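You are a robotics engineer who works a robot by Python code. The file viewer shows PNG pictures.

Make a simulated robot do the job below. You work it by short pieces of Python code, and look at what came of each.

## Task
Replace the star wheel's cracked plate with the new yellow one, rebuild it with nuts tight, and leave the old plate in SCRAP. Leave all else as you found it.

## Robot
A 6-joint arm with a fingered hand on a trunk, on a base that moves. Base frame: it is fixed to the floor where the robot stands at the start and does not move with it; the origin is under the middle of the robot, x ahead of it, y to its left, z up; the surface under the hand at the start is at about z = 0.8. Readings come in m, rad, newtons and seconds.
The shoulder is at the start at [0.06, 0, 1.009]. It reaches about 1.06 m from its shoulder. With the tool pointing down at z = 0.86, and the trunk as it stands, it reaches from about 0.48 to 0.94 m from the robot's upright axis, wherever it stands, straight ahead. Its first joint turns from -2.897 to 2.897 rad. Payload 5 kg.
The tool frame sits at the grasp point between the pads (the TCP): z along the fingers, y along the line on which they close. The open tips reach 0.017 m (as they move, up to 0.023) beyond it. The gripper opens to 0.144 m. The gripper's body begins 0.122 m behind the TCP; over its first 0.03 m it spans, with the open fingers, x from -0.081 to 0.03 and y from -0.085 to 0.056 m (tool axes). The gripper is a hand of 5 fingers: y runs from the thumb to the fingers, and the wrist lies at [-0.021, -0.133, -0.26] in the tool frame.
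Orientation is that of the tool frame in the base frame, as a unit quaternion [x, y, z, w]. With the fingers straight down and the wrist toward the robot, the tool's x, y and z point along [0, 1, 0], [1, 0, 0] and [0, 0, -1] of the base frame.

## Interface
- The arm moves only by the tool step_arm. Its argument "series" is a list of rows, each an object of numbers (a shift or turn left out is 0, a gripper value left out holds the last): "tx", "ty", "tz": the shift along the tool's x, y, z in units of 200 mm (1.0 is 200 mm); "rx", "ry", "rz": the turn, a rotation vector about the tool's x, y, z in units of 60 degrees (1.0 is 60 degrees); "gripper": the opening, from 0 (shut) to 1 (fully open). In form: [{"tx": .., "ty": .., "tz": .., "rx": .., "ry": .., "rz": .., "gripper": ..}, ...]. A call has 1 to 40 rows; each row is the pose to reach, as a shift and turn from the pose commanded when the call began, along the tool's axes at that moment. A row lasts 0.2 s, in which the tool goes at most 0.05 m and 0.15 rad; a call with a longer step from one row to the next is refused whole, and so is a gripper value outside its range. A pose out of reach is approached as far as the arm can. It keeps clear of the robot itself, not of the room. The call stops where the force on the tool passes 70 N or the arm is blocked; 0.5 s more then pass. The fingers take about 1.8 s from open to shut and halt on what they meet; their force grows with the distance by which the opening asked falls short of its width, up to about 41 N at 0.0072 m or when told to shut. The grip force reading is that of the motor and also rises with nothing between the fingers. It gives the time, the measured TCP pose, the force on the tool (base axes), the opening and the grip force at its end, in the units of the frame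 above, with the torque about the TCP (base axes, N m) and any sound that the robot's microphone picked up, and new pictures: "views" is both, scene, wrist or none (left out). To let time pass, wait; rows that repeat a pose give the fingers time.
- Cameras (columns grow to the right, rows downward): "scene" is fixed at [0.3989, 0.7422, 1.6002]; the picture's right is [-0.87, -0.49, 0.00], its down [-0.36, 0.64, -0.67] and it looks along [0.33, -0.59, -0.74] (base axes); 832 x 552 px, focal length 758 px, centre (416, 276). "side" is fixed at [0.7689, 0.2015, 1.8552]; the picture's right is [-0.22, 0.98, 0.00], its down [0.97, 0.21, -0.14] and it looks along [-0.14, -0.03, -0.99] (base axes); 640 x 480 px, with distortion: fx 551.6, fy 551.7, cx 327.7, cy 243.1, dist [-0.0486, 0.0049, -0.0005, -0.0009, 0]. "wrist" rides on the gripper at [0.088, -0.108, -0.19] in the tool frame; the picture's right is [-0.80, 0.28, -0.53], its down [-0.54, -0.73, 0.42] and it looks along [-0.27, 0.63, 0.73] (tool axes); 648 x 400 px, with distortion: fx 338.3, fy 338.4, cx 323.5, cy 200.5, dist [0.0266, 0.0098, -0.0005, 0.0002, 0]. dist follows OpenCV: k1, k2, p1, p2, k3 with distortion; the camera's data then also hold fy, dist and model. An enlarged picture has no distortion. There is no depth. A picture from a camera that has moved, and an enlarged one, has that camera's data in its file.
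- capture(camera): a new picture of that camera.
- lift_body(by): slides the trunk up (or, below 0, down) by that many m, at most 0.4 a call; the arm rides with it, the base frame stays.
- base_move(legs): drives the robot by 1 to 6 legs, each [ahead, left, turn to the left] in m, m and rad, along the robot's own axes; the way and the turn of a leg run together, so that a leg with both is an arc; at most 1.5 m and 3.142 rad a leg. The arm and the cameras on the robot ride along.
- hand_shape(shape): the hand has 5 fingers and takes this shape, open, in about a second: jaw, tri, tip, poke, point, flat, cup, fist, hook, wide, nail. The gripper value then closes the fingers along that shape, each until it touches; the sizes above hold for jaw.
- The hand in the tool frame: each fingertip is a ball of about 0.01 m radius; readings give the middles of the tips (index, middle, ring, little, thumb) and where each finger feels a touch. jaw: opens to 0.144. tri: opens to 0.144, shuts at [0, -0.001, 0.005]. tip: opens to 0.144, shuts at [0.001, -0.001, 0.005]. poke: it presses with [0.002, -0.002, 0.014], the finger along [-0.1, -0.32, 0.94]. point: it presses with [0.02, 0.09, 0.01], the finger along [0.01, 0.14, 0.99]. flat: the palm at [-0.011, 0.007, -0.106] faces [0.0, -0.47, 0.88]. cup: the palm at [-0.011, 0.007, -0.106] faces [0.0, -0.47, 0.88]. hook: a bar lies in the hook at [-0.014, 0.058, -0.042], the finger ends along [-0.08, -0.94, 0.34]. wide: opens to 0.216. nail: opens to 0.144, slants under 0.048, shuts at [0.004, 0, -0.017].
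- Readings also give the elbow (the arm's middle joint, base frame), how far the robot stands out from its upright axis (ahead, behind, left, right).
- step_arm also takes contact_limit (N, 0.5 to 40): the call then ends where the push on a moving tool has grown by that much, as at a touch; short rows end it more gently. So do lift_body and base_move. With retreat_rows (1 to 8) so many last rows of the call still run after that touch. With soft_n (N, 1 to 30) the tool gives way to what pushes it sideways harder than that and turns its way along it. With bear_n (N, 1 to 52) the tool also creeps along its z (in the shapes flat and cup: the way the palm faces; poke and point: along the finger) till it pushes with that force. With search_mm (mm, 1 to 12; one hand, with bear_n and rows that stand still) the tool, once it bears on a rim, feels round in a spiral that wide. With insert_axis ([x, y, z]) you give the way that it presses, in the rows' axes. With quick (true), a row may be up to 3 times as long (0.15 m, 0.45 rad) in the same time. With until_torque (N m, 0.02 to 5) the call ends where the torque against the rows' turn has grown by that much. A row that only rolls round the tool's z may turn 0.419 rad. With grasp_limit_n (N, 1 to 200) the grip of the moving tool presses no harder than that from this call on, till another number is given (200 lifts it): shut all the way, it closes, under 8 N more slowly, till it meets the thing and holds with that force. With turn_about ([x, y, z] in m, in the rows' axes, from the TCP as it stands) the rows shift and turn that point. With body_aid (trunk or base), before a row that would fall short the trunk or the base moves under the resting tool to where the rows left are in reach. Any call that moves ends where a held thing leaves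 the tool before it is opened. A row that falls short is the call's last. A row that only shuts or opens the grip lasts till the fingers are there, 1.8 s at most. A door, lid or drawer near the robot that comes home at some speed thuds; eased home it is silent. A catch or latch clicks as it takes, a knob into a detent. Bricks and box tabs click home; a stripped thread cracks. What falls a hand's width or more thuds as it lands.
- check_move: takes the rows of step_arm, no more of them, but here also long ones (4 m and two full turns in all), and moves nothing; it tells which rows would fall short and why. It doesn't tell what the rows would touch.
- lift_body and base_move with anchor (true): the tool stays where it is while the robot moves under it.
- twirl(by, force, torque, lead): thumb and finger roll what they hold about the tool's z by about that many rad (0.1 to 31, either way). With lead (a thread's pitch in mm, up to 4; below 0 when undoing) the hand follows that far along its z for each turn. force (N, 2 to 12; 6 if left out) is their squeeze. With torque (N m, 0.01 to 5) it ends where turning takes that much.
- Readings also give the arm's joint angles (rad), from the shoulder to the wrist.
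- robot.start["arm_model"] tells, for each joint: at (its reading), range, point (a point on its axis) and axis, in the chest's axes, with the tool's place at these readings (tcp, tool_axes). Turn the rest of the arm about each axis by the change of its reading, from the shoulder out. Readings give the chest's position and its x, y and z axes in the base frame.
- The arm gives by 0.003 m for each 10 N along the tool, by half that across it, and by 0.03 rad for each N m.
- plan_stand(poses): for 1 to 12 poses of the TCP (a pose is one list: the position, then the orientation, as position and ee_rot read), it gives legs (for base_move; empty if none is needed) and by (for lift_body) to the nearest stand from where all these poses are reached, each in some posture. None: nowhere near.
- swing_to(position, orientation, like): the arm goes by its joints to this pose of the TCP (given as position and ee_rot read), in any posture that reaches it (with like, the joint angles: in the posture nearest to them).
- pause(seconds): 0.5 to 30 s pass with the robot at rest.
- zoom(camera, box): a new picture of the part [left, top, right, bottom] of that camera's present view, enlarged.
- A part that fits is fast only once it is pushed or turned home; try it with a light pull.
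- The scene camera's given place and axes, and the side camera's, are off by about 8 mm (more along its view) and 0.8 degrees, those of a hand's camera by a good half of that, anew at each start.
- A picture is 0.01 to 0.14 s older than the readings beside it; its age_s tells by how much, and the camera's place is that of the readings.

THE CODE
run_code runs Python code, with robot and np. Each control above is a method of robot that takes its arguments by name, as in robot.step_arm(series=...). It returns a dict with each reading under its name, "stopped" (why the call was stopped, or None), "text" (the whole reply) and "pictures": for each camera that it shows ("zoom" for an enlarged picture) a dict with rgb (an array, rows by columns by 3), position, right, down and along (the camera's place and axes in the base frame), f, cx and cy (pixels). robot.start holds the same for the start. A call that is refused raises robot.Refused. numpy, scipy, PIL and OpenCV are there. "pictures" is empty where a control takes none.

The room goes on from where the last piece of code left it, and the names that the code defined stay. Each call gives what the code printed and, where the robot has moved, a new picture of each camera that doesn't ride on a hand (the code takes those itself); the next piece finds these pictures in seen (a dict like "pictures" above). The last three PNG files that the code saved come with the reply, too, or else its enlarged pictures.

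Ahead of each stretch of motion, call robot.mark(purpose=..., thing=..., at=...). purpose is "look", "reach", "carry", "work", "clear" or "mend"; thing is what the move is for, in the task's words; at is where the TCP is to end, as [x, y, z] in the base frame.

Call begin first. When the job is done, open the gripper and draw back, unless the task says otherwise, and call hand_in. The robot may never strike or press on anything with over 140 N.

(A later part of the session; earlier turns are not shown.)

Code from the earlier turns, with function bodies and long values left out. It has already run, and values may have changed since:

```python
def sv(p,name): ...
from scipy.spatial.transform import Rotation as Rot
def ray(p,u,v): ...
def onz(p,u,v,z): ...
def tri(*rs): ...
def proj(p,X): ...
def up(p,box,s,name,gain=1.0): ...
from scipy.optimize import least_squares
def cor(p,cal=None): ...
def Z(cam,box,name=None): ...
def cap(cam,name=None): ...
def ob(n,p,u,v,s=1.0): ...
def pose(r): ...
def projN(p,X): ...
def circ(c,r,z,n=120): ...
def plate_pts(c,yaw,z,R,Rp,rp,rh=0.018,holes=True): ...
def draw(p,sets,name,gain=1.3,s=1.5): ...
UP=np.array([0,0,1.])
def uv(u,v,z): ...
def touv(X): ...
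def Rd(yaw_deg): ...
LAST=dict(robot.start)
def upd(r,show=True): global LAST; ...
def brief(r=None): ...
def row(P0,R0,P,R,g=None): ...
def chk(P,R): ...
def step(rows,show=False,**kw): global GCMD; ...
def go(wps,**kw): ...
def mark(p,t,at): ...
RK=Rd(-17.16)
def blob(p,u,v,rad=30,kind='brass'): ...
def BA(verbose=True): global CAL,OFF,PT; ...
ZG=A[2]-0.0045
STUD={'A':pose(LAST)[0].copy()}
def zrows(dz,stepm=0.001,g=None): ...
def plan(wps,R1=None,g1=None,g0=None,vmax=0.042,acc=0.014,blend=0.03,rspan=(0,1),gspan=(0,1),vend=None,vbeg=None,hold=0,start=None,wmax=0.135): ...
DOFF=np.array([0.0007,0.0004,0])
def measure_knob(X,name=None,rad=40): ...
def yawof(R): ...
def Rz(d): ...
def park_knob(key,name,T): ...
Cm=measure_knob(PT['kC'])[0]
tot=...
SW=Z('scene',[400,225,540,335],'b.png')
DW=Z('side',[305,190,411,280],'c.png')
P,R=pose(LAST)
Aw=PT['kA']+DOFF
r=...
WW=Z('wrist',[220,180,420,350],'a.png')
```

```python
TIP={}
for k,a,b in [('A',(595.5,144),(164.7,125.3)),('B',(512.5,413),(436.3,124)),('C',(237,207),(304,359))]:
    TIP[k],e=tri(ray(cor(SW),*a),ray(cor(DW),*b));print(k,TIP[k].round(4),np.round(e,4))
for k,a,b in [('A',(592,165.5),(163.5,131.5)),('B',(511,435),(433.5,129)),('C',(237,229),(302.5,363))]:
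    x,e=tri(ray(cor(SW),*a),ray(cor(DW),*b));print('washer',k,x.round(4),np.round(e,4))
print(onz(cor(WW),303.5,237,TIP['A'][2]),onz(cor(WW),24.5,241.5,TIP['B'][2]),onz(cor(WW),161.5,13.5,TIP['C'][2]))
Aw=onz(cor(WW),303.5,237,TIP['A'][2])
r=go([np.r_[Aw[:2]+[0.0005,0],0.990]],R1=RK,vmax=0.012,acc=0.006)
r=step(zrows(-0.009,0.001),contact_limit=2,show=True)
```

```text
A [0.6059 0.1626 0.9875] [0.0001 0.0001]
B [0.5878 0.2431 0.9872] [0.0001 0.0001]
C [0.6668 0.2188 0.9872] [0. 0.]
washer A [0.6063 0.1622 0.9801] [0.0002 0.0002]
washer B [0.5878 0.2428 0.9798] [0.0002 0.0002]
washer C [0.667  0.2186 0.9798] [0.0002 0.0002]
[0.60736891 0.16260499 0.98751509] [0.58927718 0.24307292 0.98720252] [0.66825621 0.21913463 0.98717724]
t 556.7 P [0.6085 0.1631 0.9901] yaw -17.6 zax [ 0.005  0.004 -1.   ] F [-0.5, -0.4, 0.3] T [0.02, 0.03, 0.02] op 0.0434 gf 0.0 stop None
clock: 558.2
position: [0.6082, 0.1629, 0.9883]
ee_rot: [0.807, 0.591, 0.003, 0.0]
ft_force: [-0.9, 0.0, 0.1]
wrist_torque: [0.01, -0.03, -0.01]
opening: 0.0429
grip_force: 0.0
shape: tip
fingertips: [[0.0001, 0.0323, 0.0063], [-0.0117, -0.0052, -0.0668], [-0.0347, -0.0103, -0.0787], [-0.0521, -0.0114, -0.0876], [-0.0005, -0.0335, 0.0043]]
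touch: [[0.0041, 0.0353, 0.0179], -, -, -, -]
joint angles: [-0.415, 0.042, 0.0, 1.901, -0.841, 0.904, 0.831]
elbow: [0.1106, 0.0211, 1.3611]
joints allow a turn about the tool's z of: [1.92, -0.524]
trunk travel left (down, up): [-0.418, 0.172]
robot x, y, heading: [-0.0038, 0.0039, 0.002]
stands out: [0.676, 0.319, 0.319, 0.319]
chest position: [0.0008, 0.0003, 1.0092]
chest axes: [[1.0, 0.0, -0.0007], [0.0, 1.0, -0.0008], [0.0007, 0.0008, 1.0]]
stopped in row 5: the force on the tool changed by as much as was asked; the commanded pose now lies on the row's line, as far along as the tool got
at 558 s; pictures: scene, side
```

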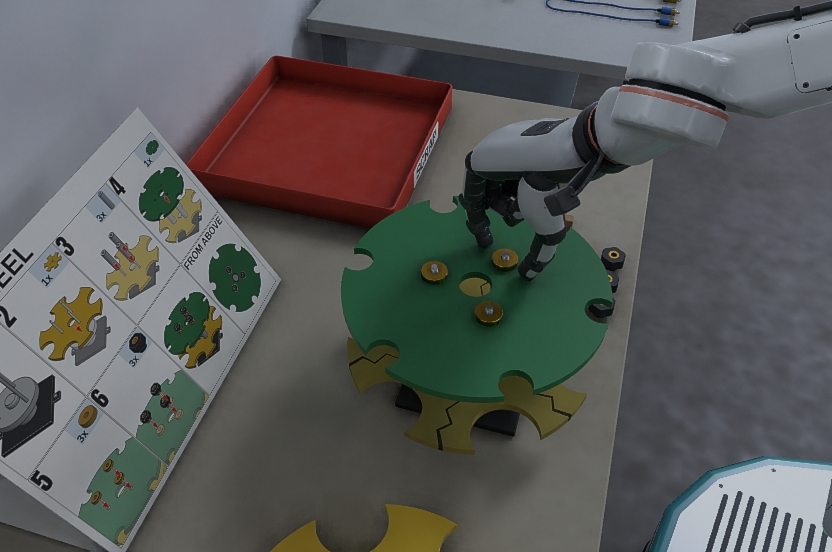

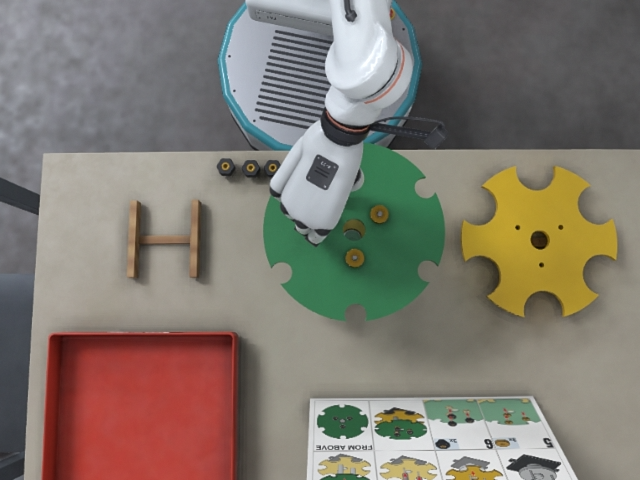

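```python
r=step(zrows(0.008,0.004))
r=upd(robot.hand_shape(shape='nail'),False);GCMD=1.0;brief();print(r['fingertips'])
r=step([dict(gripper=0.042/0.144)],show=True)
WW=Z('wrist',[220,180,420,350],'a.png')
SB=Z('scene',[440,190,580,290],'b.png')
```

```text
t 558.9 P [0.6067 0.1614 0.9953] yaw -17.6 zax [ 0.005  0.004 -1.   ] F [0.7, 0.1, 0.0] T [0.03, 0.02, -0.03] op 0.0468 gf 0.0 stop None
t 559.8 P [0.6068 0.1618 0.9954] yaw -17.6 zax [ 0.005  0.004 -1.   ] F [0.7, -0.1, 0.0] T [0.01, -0.01, -0.03] op 0.1373 gf 0.1 stop None
[[-0.0004, 0.0818, 0.004], [-0.0118, -0.0054, -0.0676], [-0.0347, -0.0103, -0.0787], [-0.0521, -0.0114, -0.0876], [-0.0003, -0.0826, 0.0027]]
clock: 562.7
position: [0.6068, 0.1618, 0.9954]
ee_rot: [0.807, 0.591, 0.003, 0.0]
ft_force: [0.0, 1.1, -0.8]
mean force: [-0.08, -0.01, 0.19]
wrist_torque: [0.01, 0.02, -0.01]
opening: 0.0392
grip_force: 0.0
shape: nail
fingertips: [[0.0026, 0.0307, -0.0152], [-0.0118, -0.0054, -0.0676], [-0.0347, -0.0103, -0.0787], [-0.0503, -0.0117, -0.0874], [0.0018, -0.0318, -0.0173]]
joint angles: [-0.414, 0.033, 0.0, 1.888, -0.836, 0.923, 0.81]
elbow: [0.1066, 0.0209, 1.3622]
joints allow a turn about the tool's z of: [1.92, -2.618]
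trunk travel left (down, up): [-0.418, 0.172]
robot x, y, heading: [-0.0038, 0.0039, 0.002]
stands out: [0.695, 0.319, 0.319, 0.319]
chest position: [0.0009, 0.0003, 1.0092]
chest axes: [[1.0, 0.0, -0.0008], [0.0, 1.0, -0.0008], [0.0008, 0.0008, 1.0]]
at 563 s; pictures: scene, side, a.png, b.png
```

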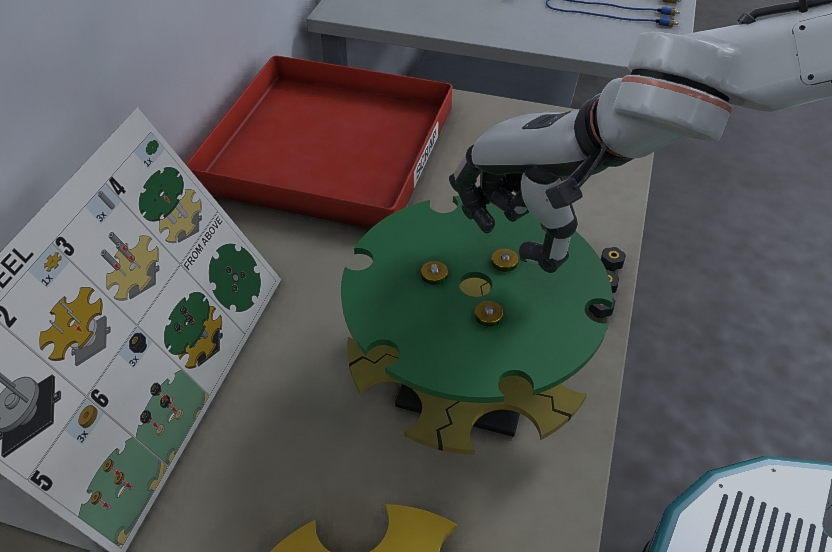

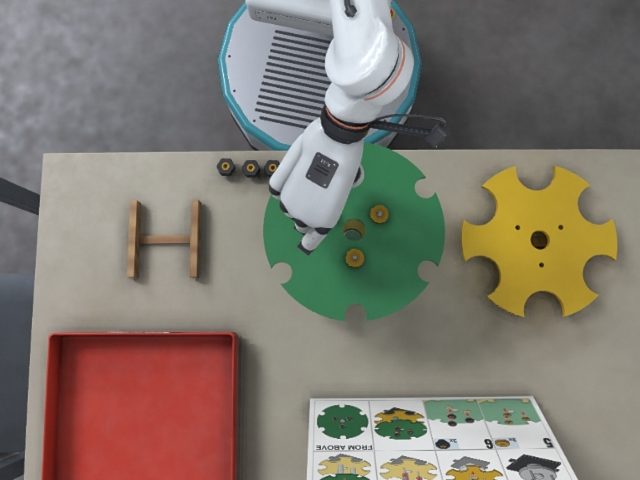

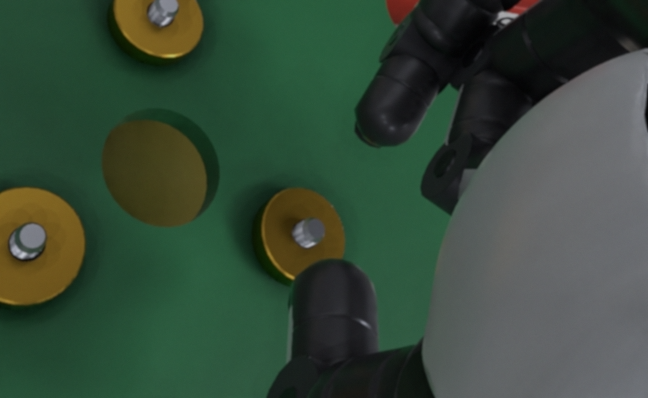

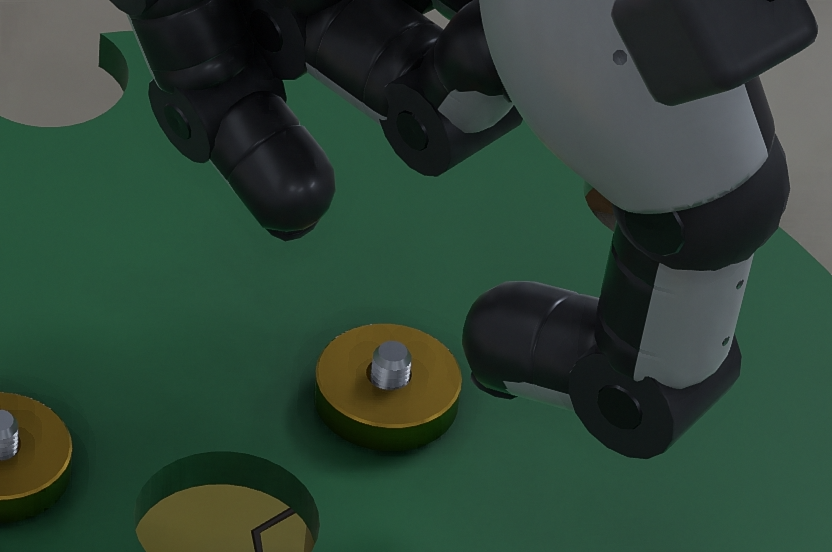

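```python
def nail_tcp(c,R,z): 
    X=np.array(c,float)-R@np.array([0.0026,-0.0005,0]);X[2]=z;return X
Aw=onz(cor(WW),315.5,230.5,TIP['A'][2]);print(Aw)
T=nail_tcp(Aw+[0.0005,0,0],RK,0.9715)
mark('reach','first washer',T-[0,0,0.004])
r=go([T],R1=RK,vmax=0.012,acc=0.006)
r=step([dict()]*4,bear_n=3);print(r.get('touch'),r['fingertips'])
r=step([dict(gripper=0.0)],bear_n=3,grasp_limit_n=5,show=True)
WW=Z('wrist',[220,180,420,350],'a.png')
SB=Z('scene',[440,190,580,290],'b.png')
```

```text
[0.60589732 0.1621349  0.98751509]
t 564.1 P [0.607  0.1609 0.971 ] yaw -17.0 zax [ 0.003 -0.    -1.   ] F [0.3, -0.1, 0.2] T [0.0, -0.02, 0.0] op 0.0395 gf 0.0 stop None
t 565.3 P [0.6063 0.1618 0.9669] yaw -17.0 zax [ 0.003 -0.    -1.   ] F [0.4, -0.1, -0.4] T [-0.01, -0.01, 0.01] op 0.0395 gf 0.1 stop None
None [[0.0026, 0.0307, -0.0152], [-0.0118, -0.0054, -0.0676], [-0.0347, -0.0103, -0.0787], [-0.0503, -0.0117, -0.0874], [0.0018, -0.0318, -0.0173]]
clock: 567.2
position: [0.6066, 0.1617, 0.9672]
ee_rot: [0.805, 0.594, 0.001, 0.001]
ft_force: [1.6, -1.5, 3.0]
wrist_torque: [0.03, 0.02, -0.03]
opening: 0.0207
grip_force: 5.7
shape: nail
fingertips: [[0.0043, 0.0192, -0.0162], [-0.012, -0.0056, -0.0756], [-0.0355, -0.0109, -0.087], [-0.0506, -0.0103, -0.0943], [0.0028, -0.0229, -0.0181]]
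touch: [[0.0001, 0.014, -0.0081], -, -, -, [0.0033, -0.0151, -0.0101]]
joint angles: [-0.408, 0.054, 0.0, 1.937, -0.85, 0.846, 0.873]
elbow: [0.1145, 0.022, 1.3598]
joints allow a turn about the tool's z of: [2.094, -0.349]
trunk travel left (down, up): [-0.418, 0.172]
robot x, y, heading: [-0.0038, 0.0039, 0.002]
stands out: [0.687, 0.319, 0.319, 0.319]
chest position: [0.0008, 0.0002, 1.0092]
chest axes: [[1.0, -0.0001, -0.0007], [0.0001, 1.0, -0.0007], [0.0007, 0.0007, 1.0]]
at 567 s; pictures: scene, side, a.png, b.png
```

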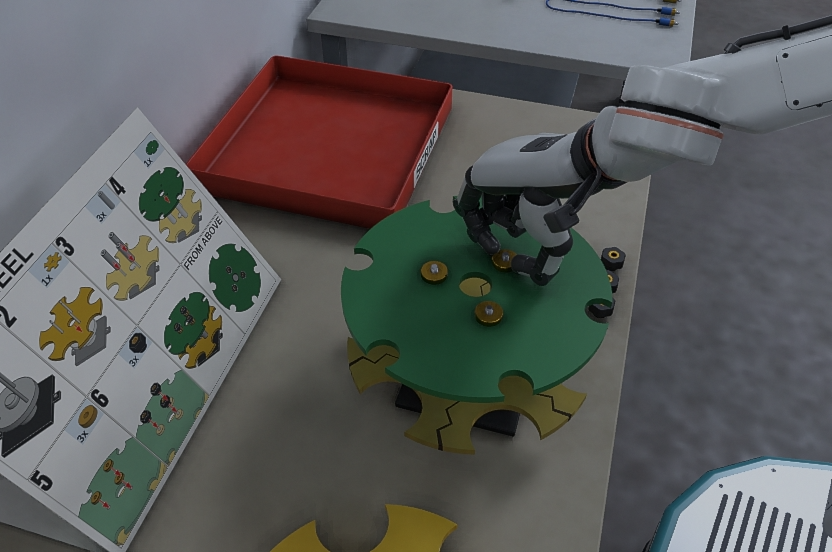

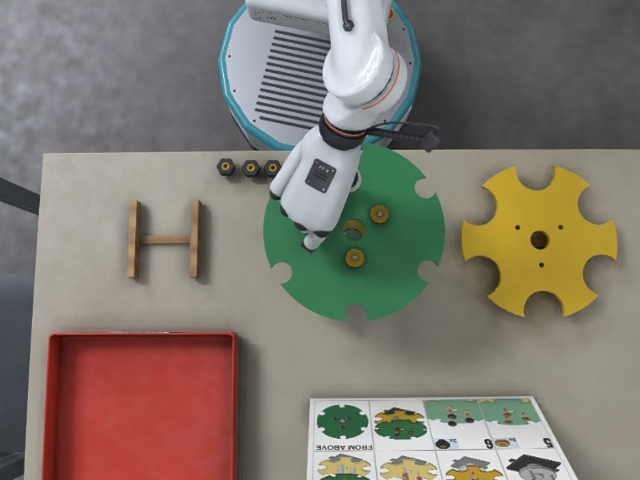

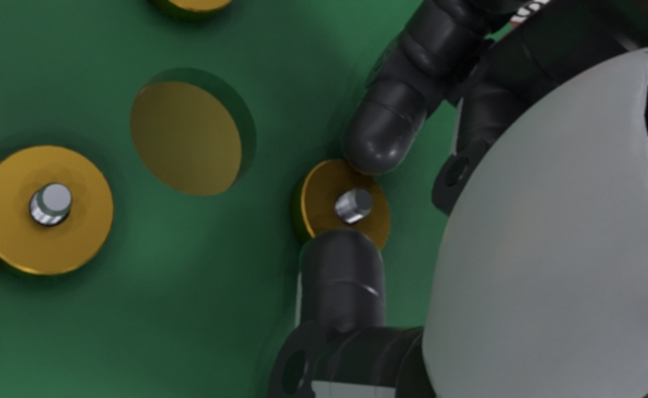

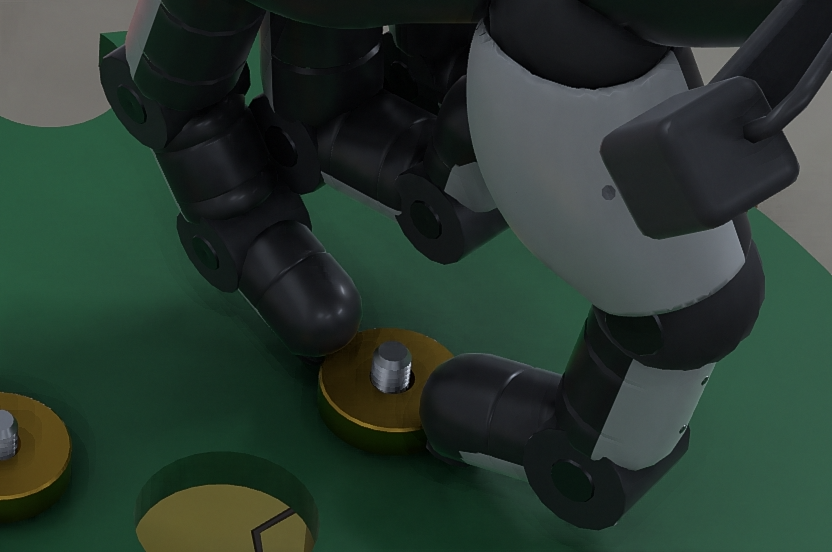

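```python
GW={'A':pose(LAST)}
mark('carry','first washer',uv(0.512,-0.245,0.80))
r=step(zrows(0.028,0.007),show=True)
WW=Z('wrist',[220,180,420,350],'a.png')
SB=Z('scene',[440,190,580,290],'b.png')
```

```text
clock: 568.4
position: [0.6063, 0.1611, 0.9934]
ee_rot: [0.804, 0.594, 0.0, 0.001]
ft_force: [0.3, -0.5, -0.9]
wrist_torque: [-0.02, 0.03, -0.01]
opening: 0.0195
grip_force: 2.8
shape: nail
fingertips: [[0.0041, 0.0188, -0.0165], [-0.0121, -0.0036, -0.0813], [-0.0351, -0.0069, -0.0912], [-0.0519, -0.009, -0.0972], [0.0033, -0.024, -0.0181]]
touch: [[0.0011, 0.0118, -0.0058], -, -, -, [-0.0006, -0.0157, -0.0076]]
joint angles: [-0.41, 0.033, 0.0, 1.894, -0.829, 0.913, 0.801]
elbow: [0.1079, 0.0215, 1.3613]
joints allow a turn about the tool's z of: [1.92, -2.618]
trunk travel left (down, up): [-0.418, 0.172]
robot x, y, heading: [-0.0038, 0.0039, 0.002]
stands out: [0.686, 0.319, 0.319, 0.319]
chest position: [0.0008, 0.0004, 1.0092]
chest axes: [[1.0, 0.0001, -0.0007], [-0.0001, 1.0, -0.0008], [0.0007, 0.0008, 1.0]]
at 568 s; pictures: scene, side, a.png, b.png
```

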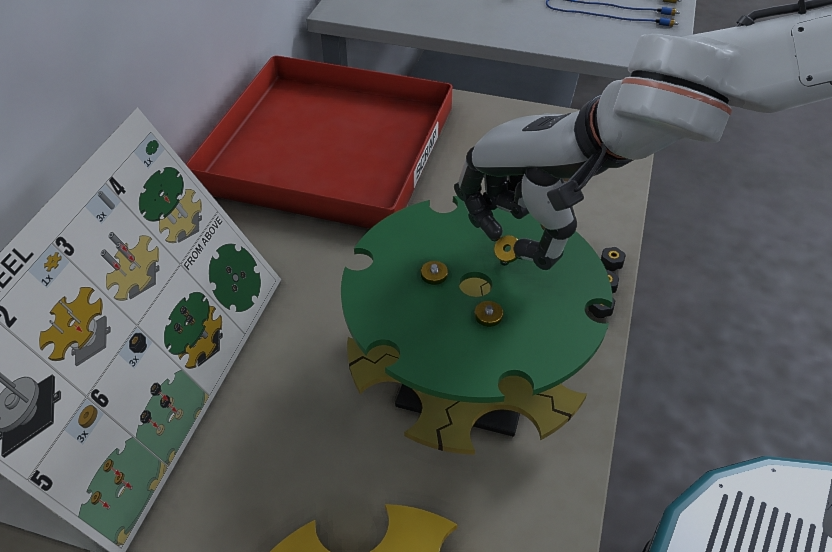

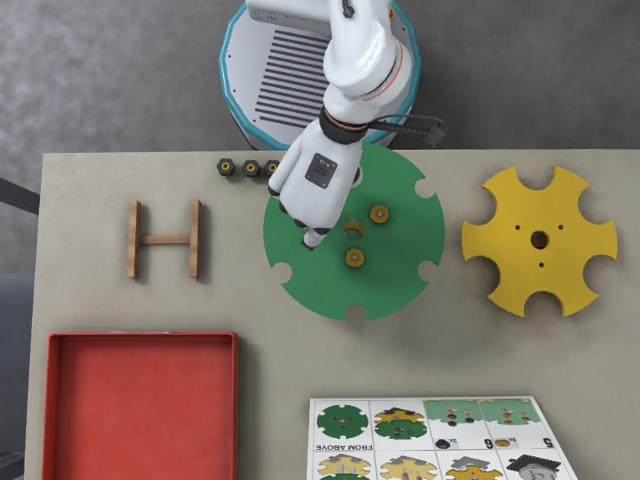

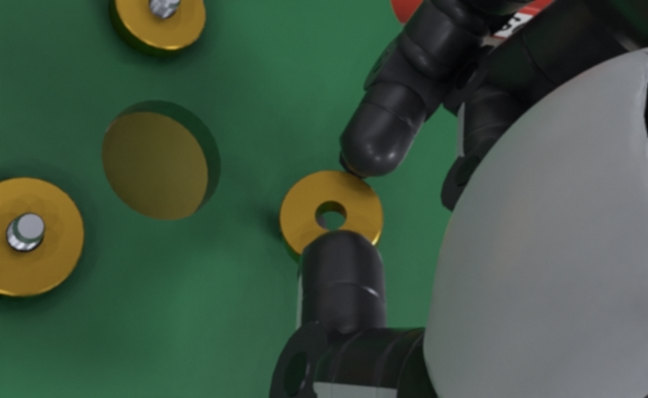

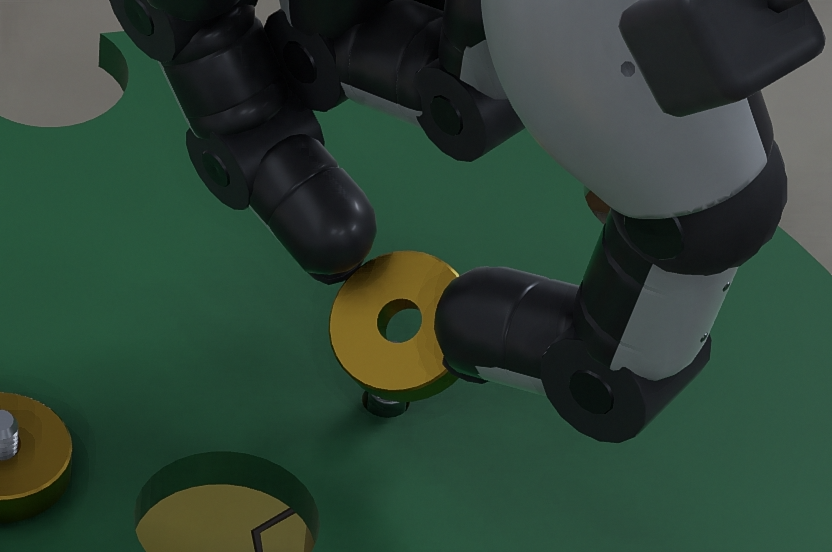

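```python
r=upd(robot.pause(seconds=0.6),False);brief();print(r.get('touch'),r['fingertips'])
WW2=Z('wrist',[290,225,398,292],'a.png')
SB2=Z('scene',[470,215,550,275],'b.png')
def fit_disc(obs,X0,r0=0.015,n0=(0,0,1),fixr=True):
    # obs: list of (pic, Nx2 edge px, radius)
    def f(x):
        n=Rot.from_rotvec([x[3],x[4],0]).apply([0,0,1]);res=[]
        for p,pts,rad in obs:
            q=cor(p)
            for u,v in pts:
                o,d=ray(q,u,v);Xp=o+d*((x[:3]-o)@n)/(d@n);res.append((np.linalg.norm(Xp-x[:3])-rad)*1000)
        return np.array(res)
    s=least_squares(f,np.r_[X0,0,0],x_scale=[.001]*3+[.05]*2,loss='soft_l1',f_scale=0.3)
    return s.x[:3],Rot.from_rotvec([s.x[3],s.x[4],0]).apply([0,0,1]),np.abs(s.fun).mean()
c,n,e=fit_disc([(SB,[(330,325),(345,281),(375,258),(410,251),(440,259),(338,359),(362,383),(390,390),(420,385)],0.0147),(SB,[(377,322),(401,299),(422,318),(398,342)],0.0046),(WW,[(280,215),(292,187),(330,171),(365,181),(383,212),(378,236),(288,241)],0.0147),(WW,[(316,216),(331,201),(347,215)],0.0046)],np.array([0.606,0.162,1.0]))
P,R=pose(LAST);print(c,n,e,R.T@(c-P),R.T@n)
```

```text
t 569.0 P [0.6072 0.1615 0.9932] yaw -17.1 zax [ 0.001 -0.002 -1.   ] F [0.0, 0.0, 0.1] T [0.01, -0.01, 0.02] op 0.019 gf 2.8 stop None
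[[0.0008, 0.0117, -0.0063], None, None, None, [-0.0005, -0.0146, -0.0068]] [[0.0041, 0.0188, -0.0165], [-0.0121, -0.0053, -0.0774], [-0.0349, -0.0081, -0.0877], [-0.0514, -0.0098, -0.0953], [0.0035, -0.0232, -0.0178]]
[0.60380375 0.16654172 1.00122926] [0.10086083 0.52870184 0.84279384] 0.2033812355646444 [ 0.00381184 -0.00471469 -0.0080414 ] [ 0.5339991  -0.05756612 -0.84352303]
at 569 s; pictures: scene, side, a.png, b.png
```

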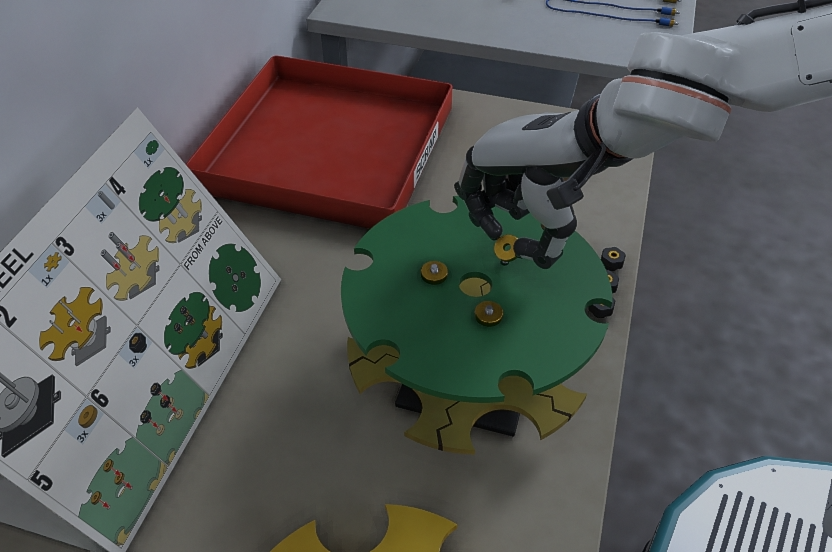

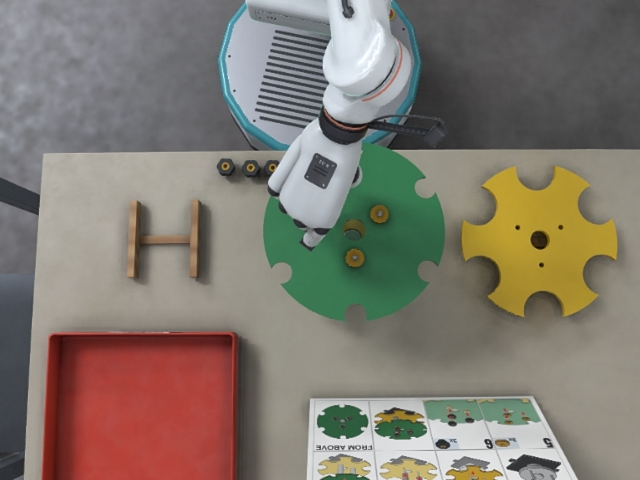

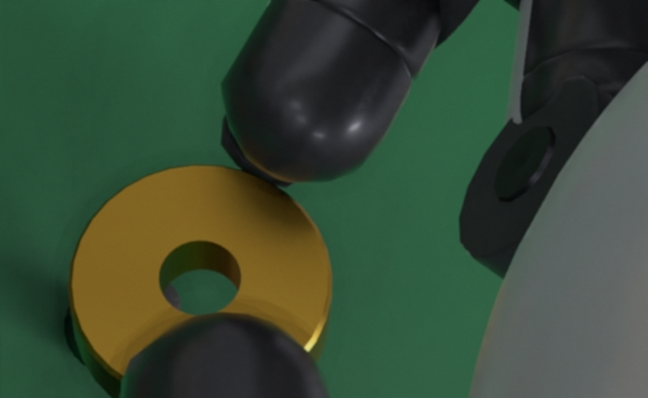

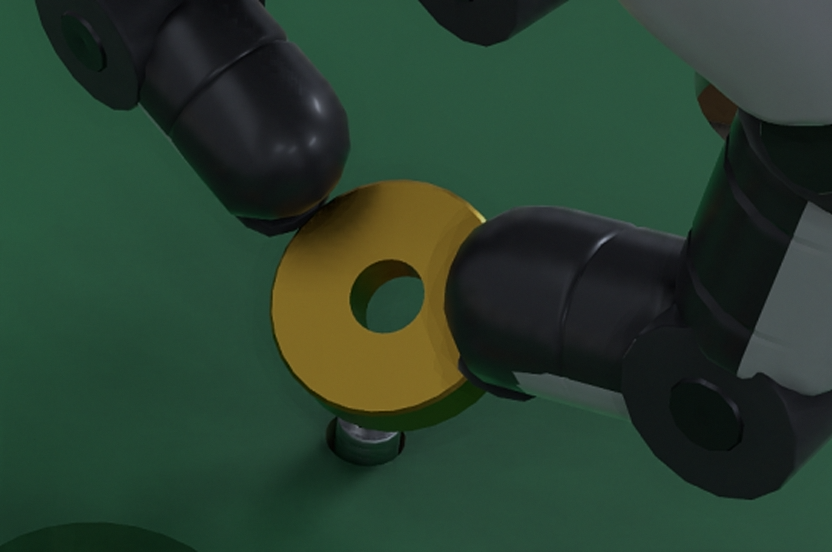

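```python
P,R=pose(LAST);T=uv(0.515,-0.245,0)
r=go([np.r_[P[:2],1.02],T+UP*1.01,T+UP*0.812],R1=RK,blend=[0.02,0.08],vmax=0.034,acc=0.008,vend=(0.01,0.008));print(r.get('touch'))
r=step(zrows(-0.018,0.0012),contact_limit=2.5,show=True)
WW=Z('wrist',[220,180,420,350],'a.png')
SB=Z('scene',[560,190,700,290],'b.png')
```

```text
t 573.1 P [ 0.5545 -0.1245  0.8123] yaw -17.1 zax [ 0.  0. -1.] F [0.1, -0.1, -0.6] T [0.0, 0.02, 0.0] op 0.0175 gf 2.7 stop None
[[0.0011, 0.0127, -0.005], None, None, None, [-0.0014, -0.0146, -0.0071]]
clock: 574.9
position: [0.5558, -0.125, 0.8068]
ee_rot: [0.804, 0.595, 0.0, 0.0]
ft_force: [0.7, 0.0, 0.2]
wrist_torque: [0.01, 0.0, 0.02]
opening: 0.0047
grip_force: 0.0
shape: nail
fingertips: [[0.005, 0.0116, -0.0152], [-0.0117, -0.0062, -0.067], [-0.0354, -0.0093, -0.0779], [-0.0509, -0.0123, -0.0876], [0.004, -0.0154, -0.017]]
joint angles: [0.29, 0.126, 0.0, 2.316, -0.093, 0.063, 0.07]
elbow: [0.1396, -0.0232, 1.3553]
joints allow a turn about the tool's z of: [0.0, 0.0]
trunk travel left (down, up): [-0.418, 0.172]
robot x, y, heading: [-0.0038, 0.0039, 0.002]
stands out: [0.63, 0.319, 0.319, 0.319]
chest position: [0.0008, -0.0004, 1.0092]
chest axes: [[1.0, 0.0, -0.0007], [0.0, 1.0, -0.0001], [0.0007, 0.0001, 1.0]]
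stopped in row 7: the held thing left the tool; the commanded pose is now the measured one
at 575 s; pictures: scene, side, a.png, b.png
```

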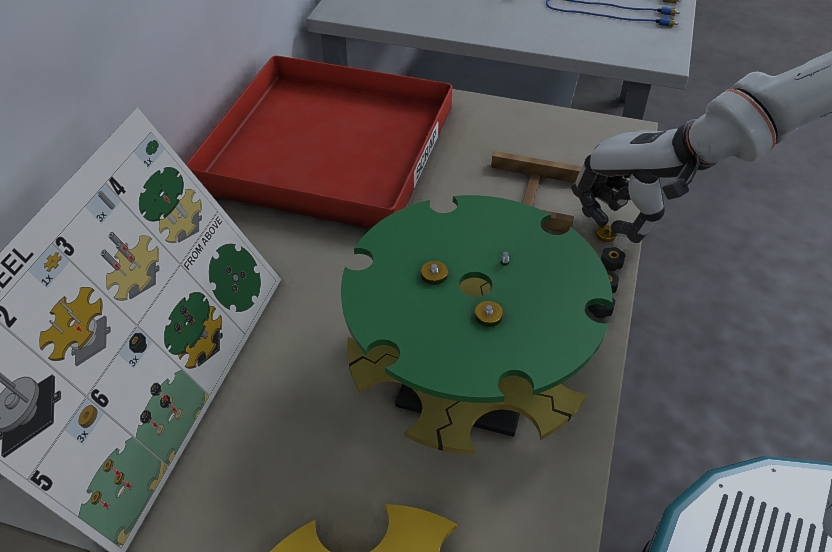

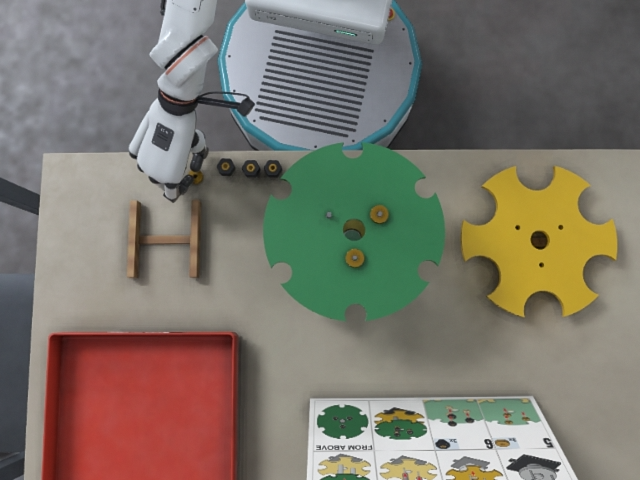

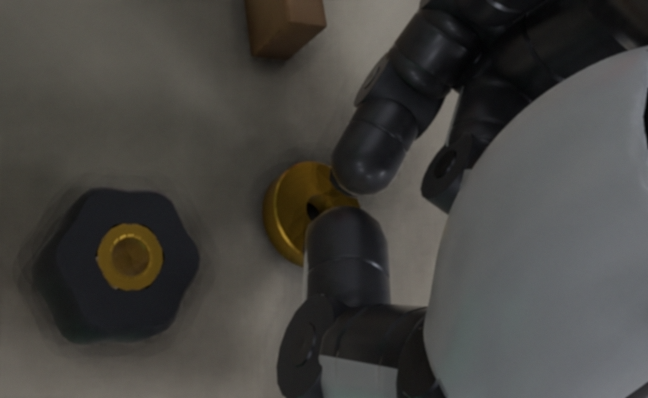

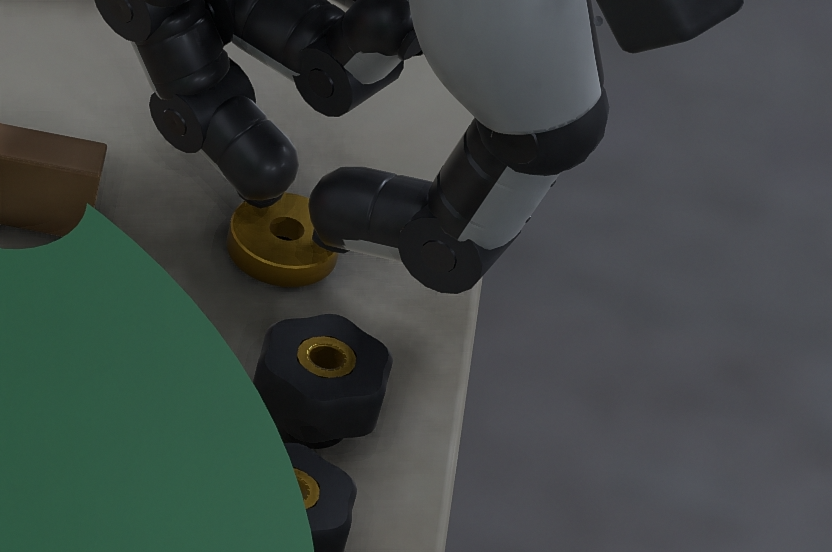

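```python
def nail_tcp(c,R,z): 
    X=np.array(c,float)-R@np.array([0.0003,-0.0012,0]);X[2]=z;return X
RU=Rd(12.84)
P,R=pose(LAST)
T=nail_tcp(TIP['B']+DOFF,RU,0.985)
mark('reach','second washer',np.r_[T[:2],0.967])
r=go([np.r_[P[:2],1.02],np.r_[T[:2],1.02],T],R1=RU,blend=[0.07,0.025],vbeg=(0.012,0.012),g1=0.042/0.144,g0=0.04,gspan=(0.03,0.6),rspan=(0.15,0.9))
WW=Z('wrist',[220,180,420,350],'a.png')
print(proj(cor(WW),TIP['B']),r['fingertips'])
DK=Z('side',[130,130,290,250],'b.png')
```

```text
t 579.2 P [0.5906 0.2421 0.9845] yaw 12.8 zax [ 0.003 -0.002 -1.   ] F [0.3, 0.7, 0.3] T [0.0, -0.01, -0.01] op 0.0411 gf 0.0 stop None
[331.99997675 220.58853674] [[0.0022, 0.0306, -0.0163], [-0.0116, -0.0051, -0.0673], [-0.0354, -0.0093, -0.0779], [-0.0509, -0.0123, -0.0876], [0.001, -0.033, -0.0182]]
at 579 s; pictures: scene, side, a.png, b.png
```

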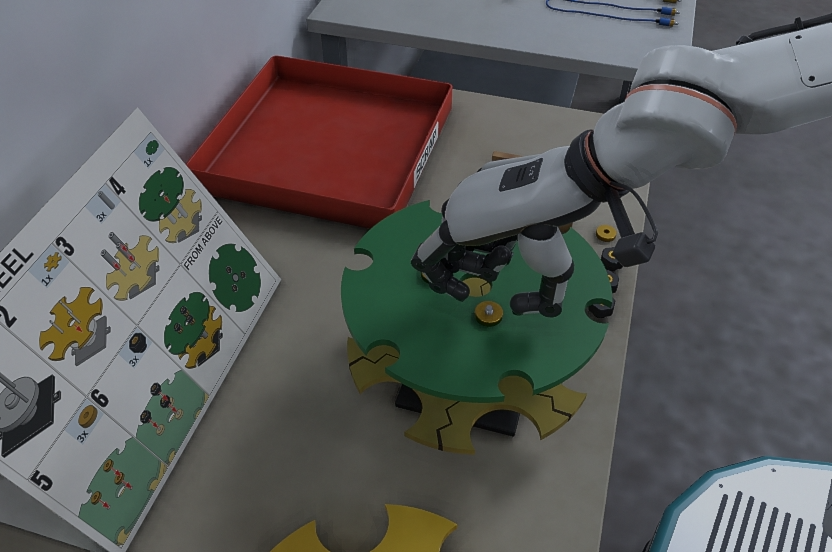

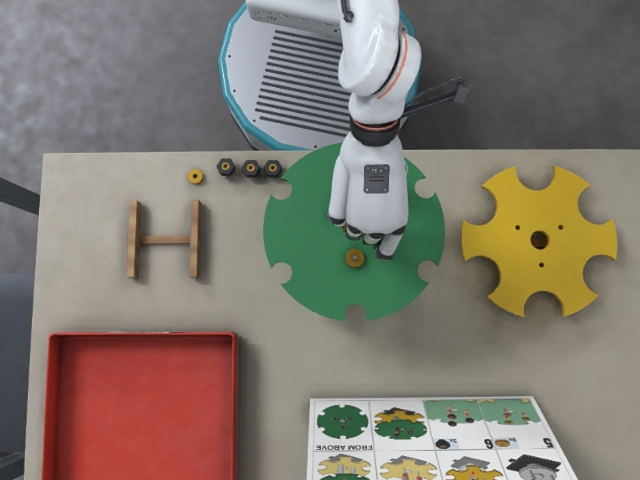

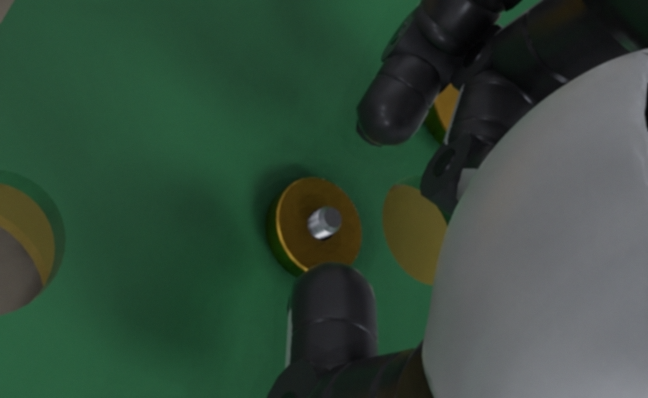

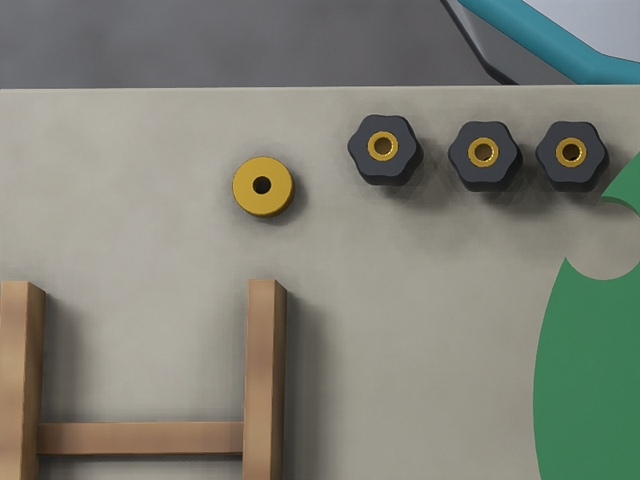

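```python
def Rx(d): return Rot.from_euler('x',d,degrees=True).as_matrix()
def Ry(d): return Rot.from_euler('y',d,degrees=True).as_matrix()
Bw=onz(cor(WW),331.5,218.5,TIP['B'][2]);print(Bw)
RN=RU@Rx(-1.5)
T=nail_tcp(Bw,RN,0.968)
r=go([T],R1=RN,vmax=0.012,acc=0.006)
r=step([dict()]*6,bear_n=3);print(r.get('touch'),r['fingertips'],r.get('mean force'))
r=step([dict(gripper=0.0)],bear_n=3,grasp_limit_n=5);print(r.get('touch'),r['fingertips'])
GW['B']=pose(LAST)
mark('carry','second washer',uv(0.515,-0.29,0.80))
r=step(zrows(0.028,0.007));print(r.get('touch'),r['fingertips'])
WW=Z('wrist',[290,225,398,292],'a.png')
SB=Z('scene',[450,275,530,335],'b.png')
```

```text
[0.58816615 0.24352625 0.98720252]
t 580.4 P [0.5879 0.2432 0.9684] yaw 12.8 zax [ 0.019  0.008 -1.   ] F [0.2, -0.3, 1.3] T [-0.03, -0.02, 0.01] op 0.0411 gf 0.0 stop None
t 581.7 P [0.5886 0.244  0.9645] yaw 12.8 zax [ 0.019  0.008 -1.   ] F [0.1, 1.1, 4.2] T [0.0, 0.05, -0.02] op 0.0411 gf 0.1 stop None
[[0.007, 0.0262, -0.0051], None, None, None, [0.0003, -0.0289, -0.0067]] [[0.0022, 0.0306, -0.0163], [-0.0116, -0.0051, -0.0673], [-0.0354, -0.0093, -0.0779], [-0.0509, -0.0123, -0.0876], [0.001, -0.033, -0.0182]] [-0.2, 0.3, 1.25]
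t 582.4 P [0.5885 0.2439 0.9642] yaw 12.8 zax [ 0.019  0.008 -1.   ] F [0.0, -1.0, 2.1] T [0.0, -0.02, -0.02] op 0.0331 gf 0.0 stop None
[[0.0077, 0.0192, -0.0061], None, None, None, [0.0035, -0.0264, -0.0064]] [[0.0029, 0.0254, -0.0174], [-0.0116, -0.0051, -0.0673], [-0.0354, -0.0093, -0.0779], [-0.0509, -0.0123, -0.0876], [0.0027, -0.0276, -0.0178]]
t 583.7 P [0.5889 0.2428 0.9912] yaw 12.8 zax [ 0.019  0.008 -1.   ] F [0.4, -0.6, 0.5] T [-0.02, -0.02, -0.02] op 0.0222 gf 0.0 stop None
None [[0.0027, 0.0235, -0.0155], [-0.0129, -0.0056, -0.0667], [-0.0354, -0.0093, -0.0779], [-0.0509, -0.0123, -0.0876], [0.0037, -0.0164, -0.0183]]
at 585 s; pictures: scene, side, a.png, b.png
```

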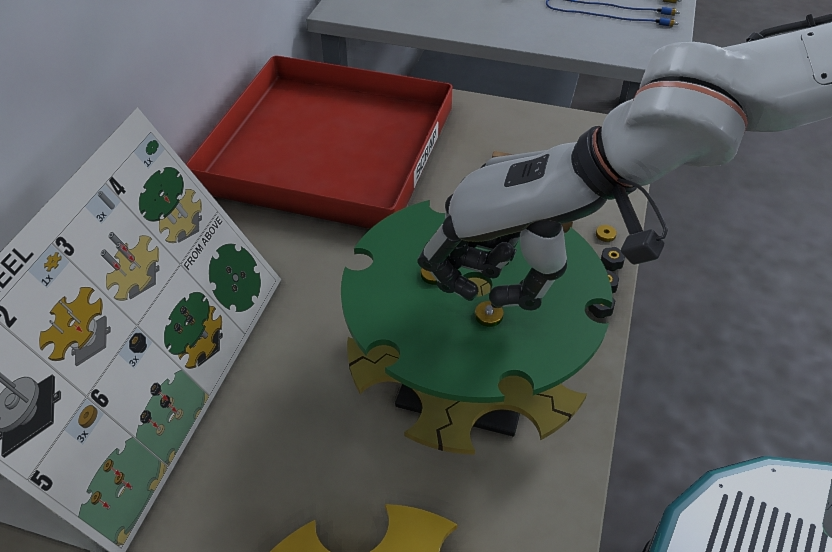

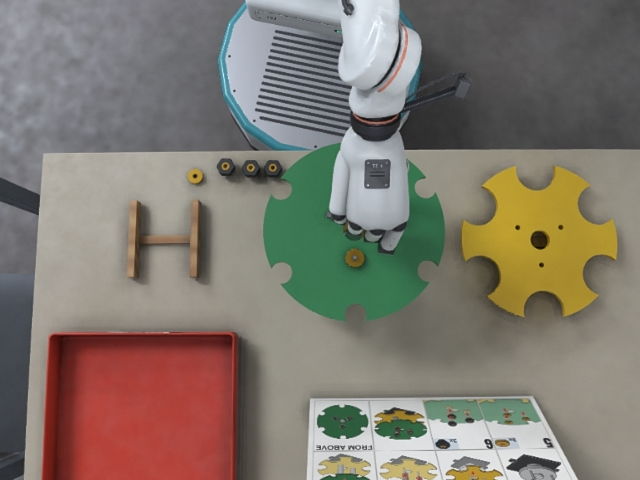

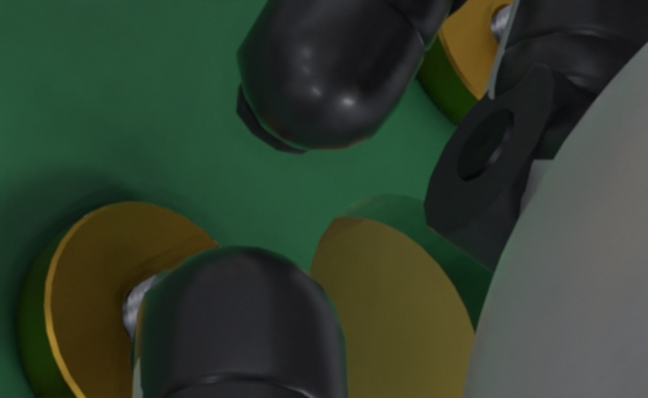

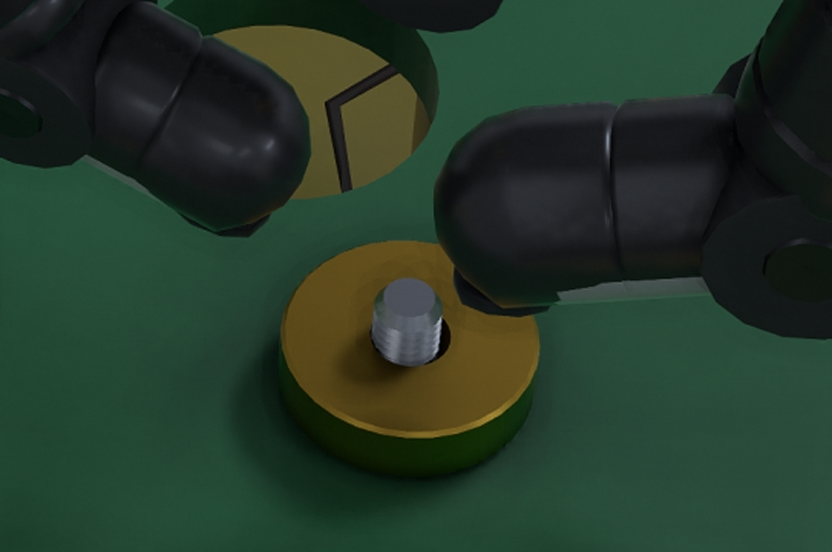

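```python
mark('mend','second washer',np.r_[T[:2],0.965])
r=go([np.r_[T[:2],0.9665]],R1=RN,vmax=0.008,acc=0.004,g1=0.042/0.144,g0=0.042/0.144)
print(r.get('touch'),r['fingertips'])
r=step([dict()]*4,bear_n=3);print(r.get('touch'),r.get('mean force'))
r=step([dict(gripper=0.0)]*8,bear_n=3,grasp_limit_n=5);print(r.get('touch'),r['fingertips'])
WW=Z('wrist',[290,225,398,292],'a.png')
SB=Z('scene',[450,275,530,335],'b.png')
```

```text
t 587.6 P [0.5895 0.2438 0.9666] yaw 12.9 zax [ 0.026  0.013 -1.   ] F [0.1, -0.7, 0.0] T [-0.02, 0.0, -0.03] op 0.0413 gf 0.1 stop None
None [[0.0024, 0.032, -0.0165], [-0.0132, -0.0062, -0.0673], [-0.0346, -0.0094, -0.0787], [-0.0519, -0.0123, -0.0884], [0.0023, -0.0325, -0.0178]]
t 588.8 P [0.59   0.2458 0.9636] yaw 12.8 zax [ 0.029  0.005 -1.   ] F [-0.9, 0.4, 3.9] T [0.0, 0.14, 0.0] op 0.0414 gf 0.0 stop None
[None, None, None, None, [0.0004, -0.0303, -0.0069]] [-0.13, -0.31, 1.45]
t 590.9 P [0.5896 0.2446 0.9633] yaw 12.8 zax [ 0.032  0.005 -0.999] F [-0.3, 0.7, 3.7] T [0.03, 0.02, -0.01] op 0.0235 gf 4.8 stop None
[[0.0023, 0.0145, -0.0087], None, None, None, [-0.0013, -0.0177, -0.0094]] [[0.004, 0.0209, -0.0159], [-0.0119, -0.0052, -0.0791], [-0.0342, -0.0094, -0.0881], [-0.0521, -0.0094, -0.0971], [0.0034, -0.0252, -0.0179]]
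at 591 s; pictures: scene, side, a.png, b.png
```

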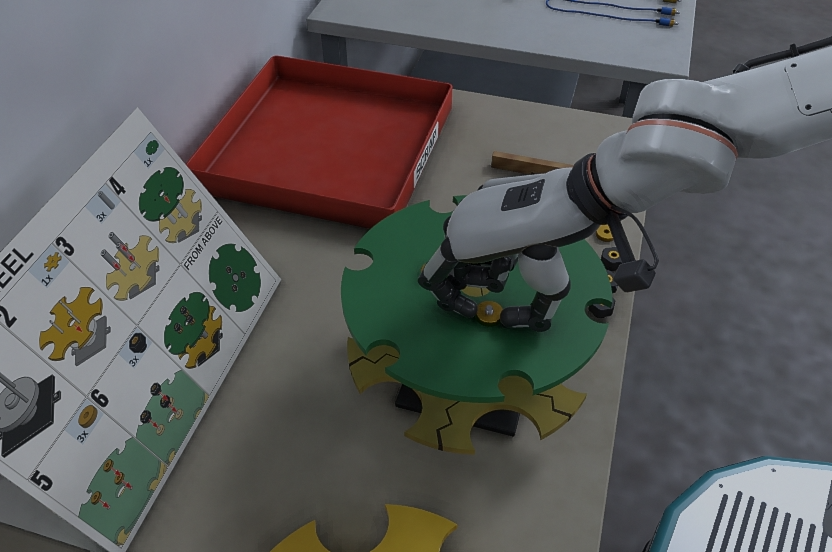

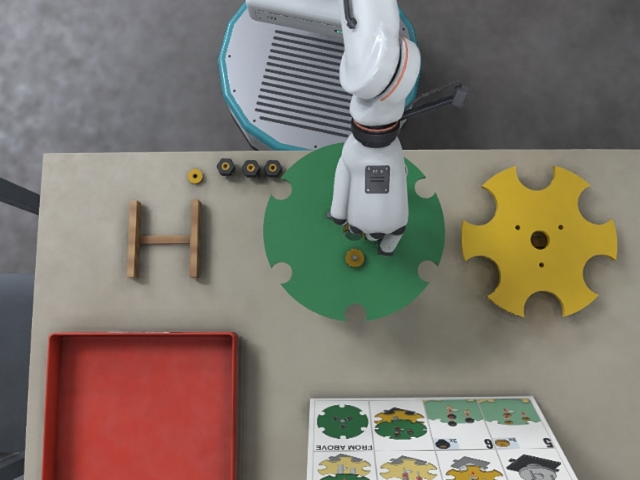

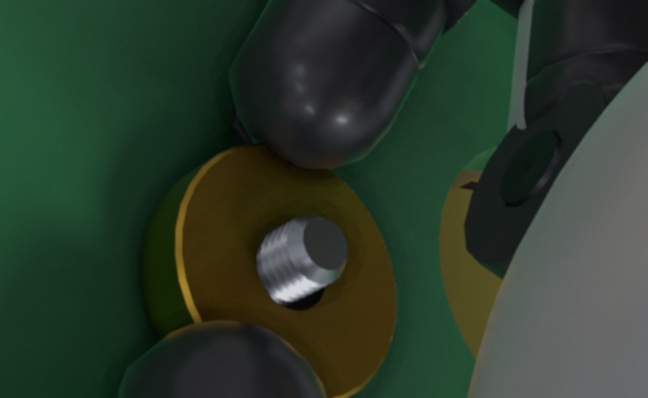

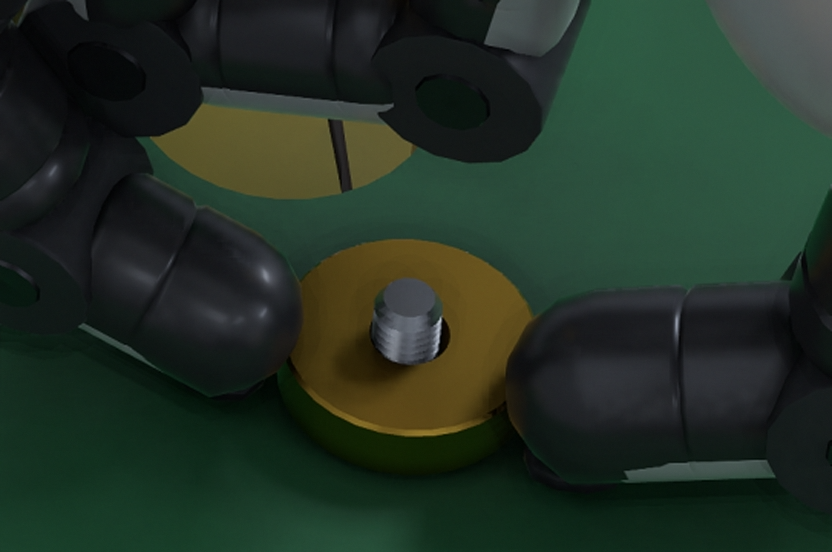

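```python
GW['B']=pose(LAST)
mark('carry','second washer',uv(0.515,-0.29,0.80))
r=step(zrows(0.028,0.007));print(r.get('touch'),r['fingertips'])
WW=Z('wrist',[290,225,398,292],'a.png')
SB=Z('scene',[450,265,530,325],'b.png')
```

```text
t 592.1 P [0.589  0.2453 0.9921] yaw 12.9 zax [ 0.028  0.003 -1.   ] F [1.0, 1.1, 0.0] T [0.0, -0.02, 0.01] op 0.0215 gf 2.8 stop None
[[-0.0001, 0.0129, -0.0082], None, None, None, [0.0001, -0.0162, -0.0085]] [[0.0043, 0.0197, -0.0163], [-0.0118, -0.004, -0.0768], [-0.0367, -0.008, -0.0877], [-0.0527, -0.0101, -0.0962], [0.0035, -0.0237, -0.0163]]
at 592 s; pictures: scene, side, a.png, b.png
```

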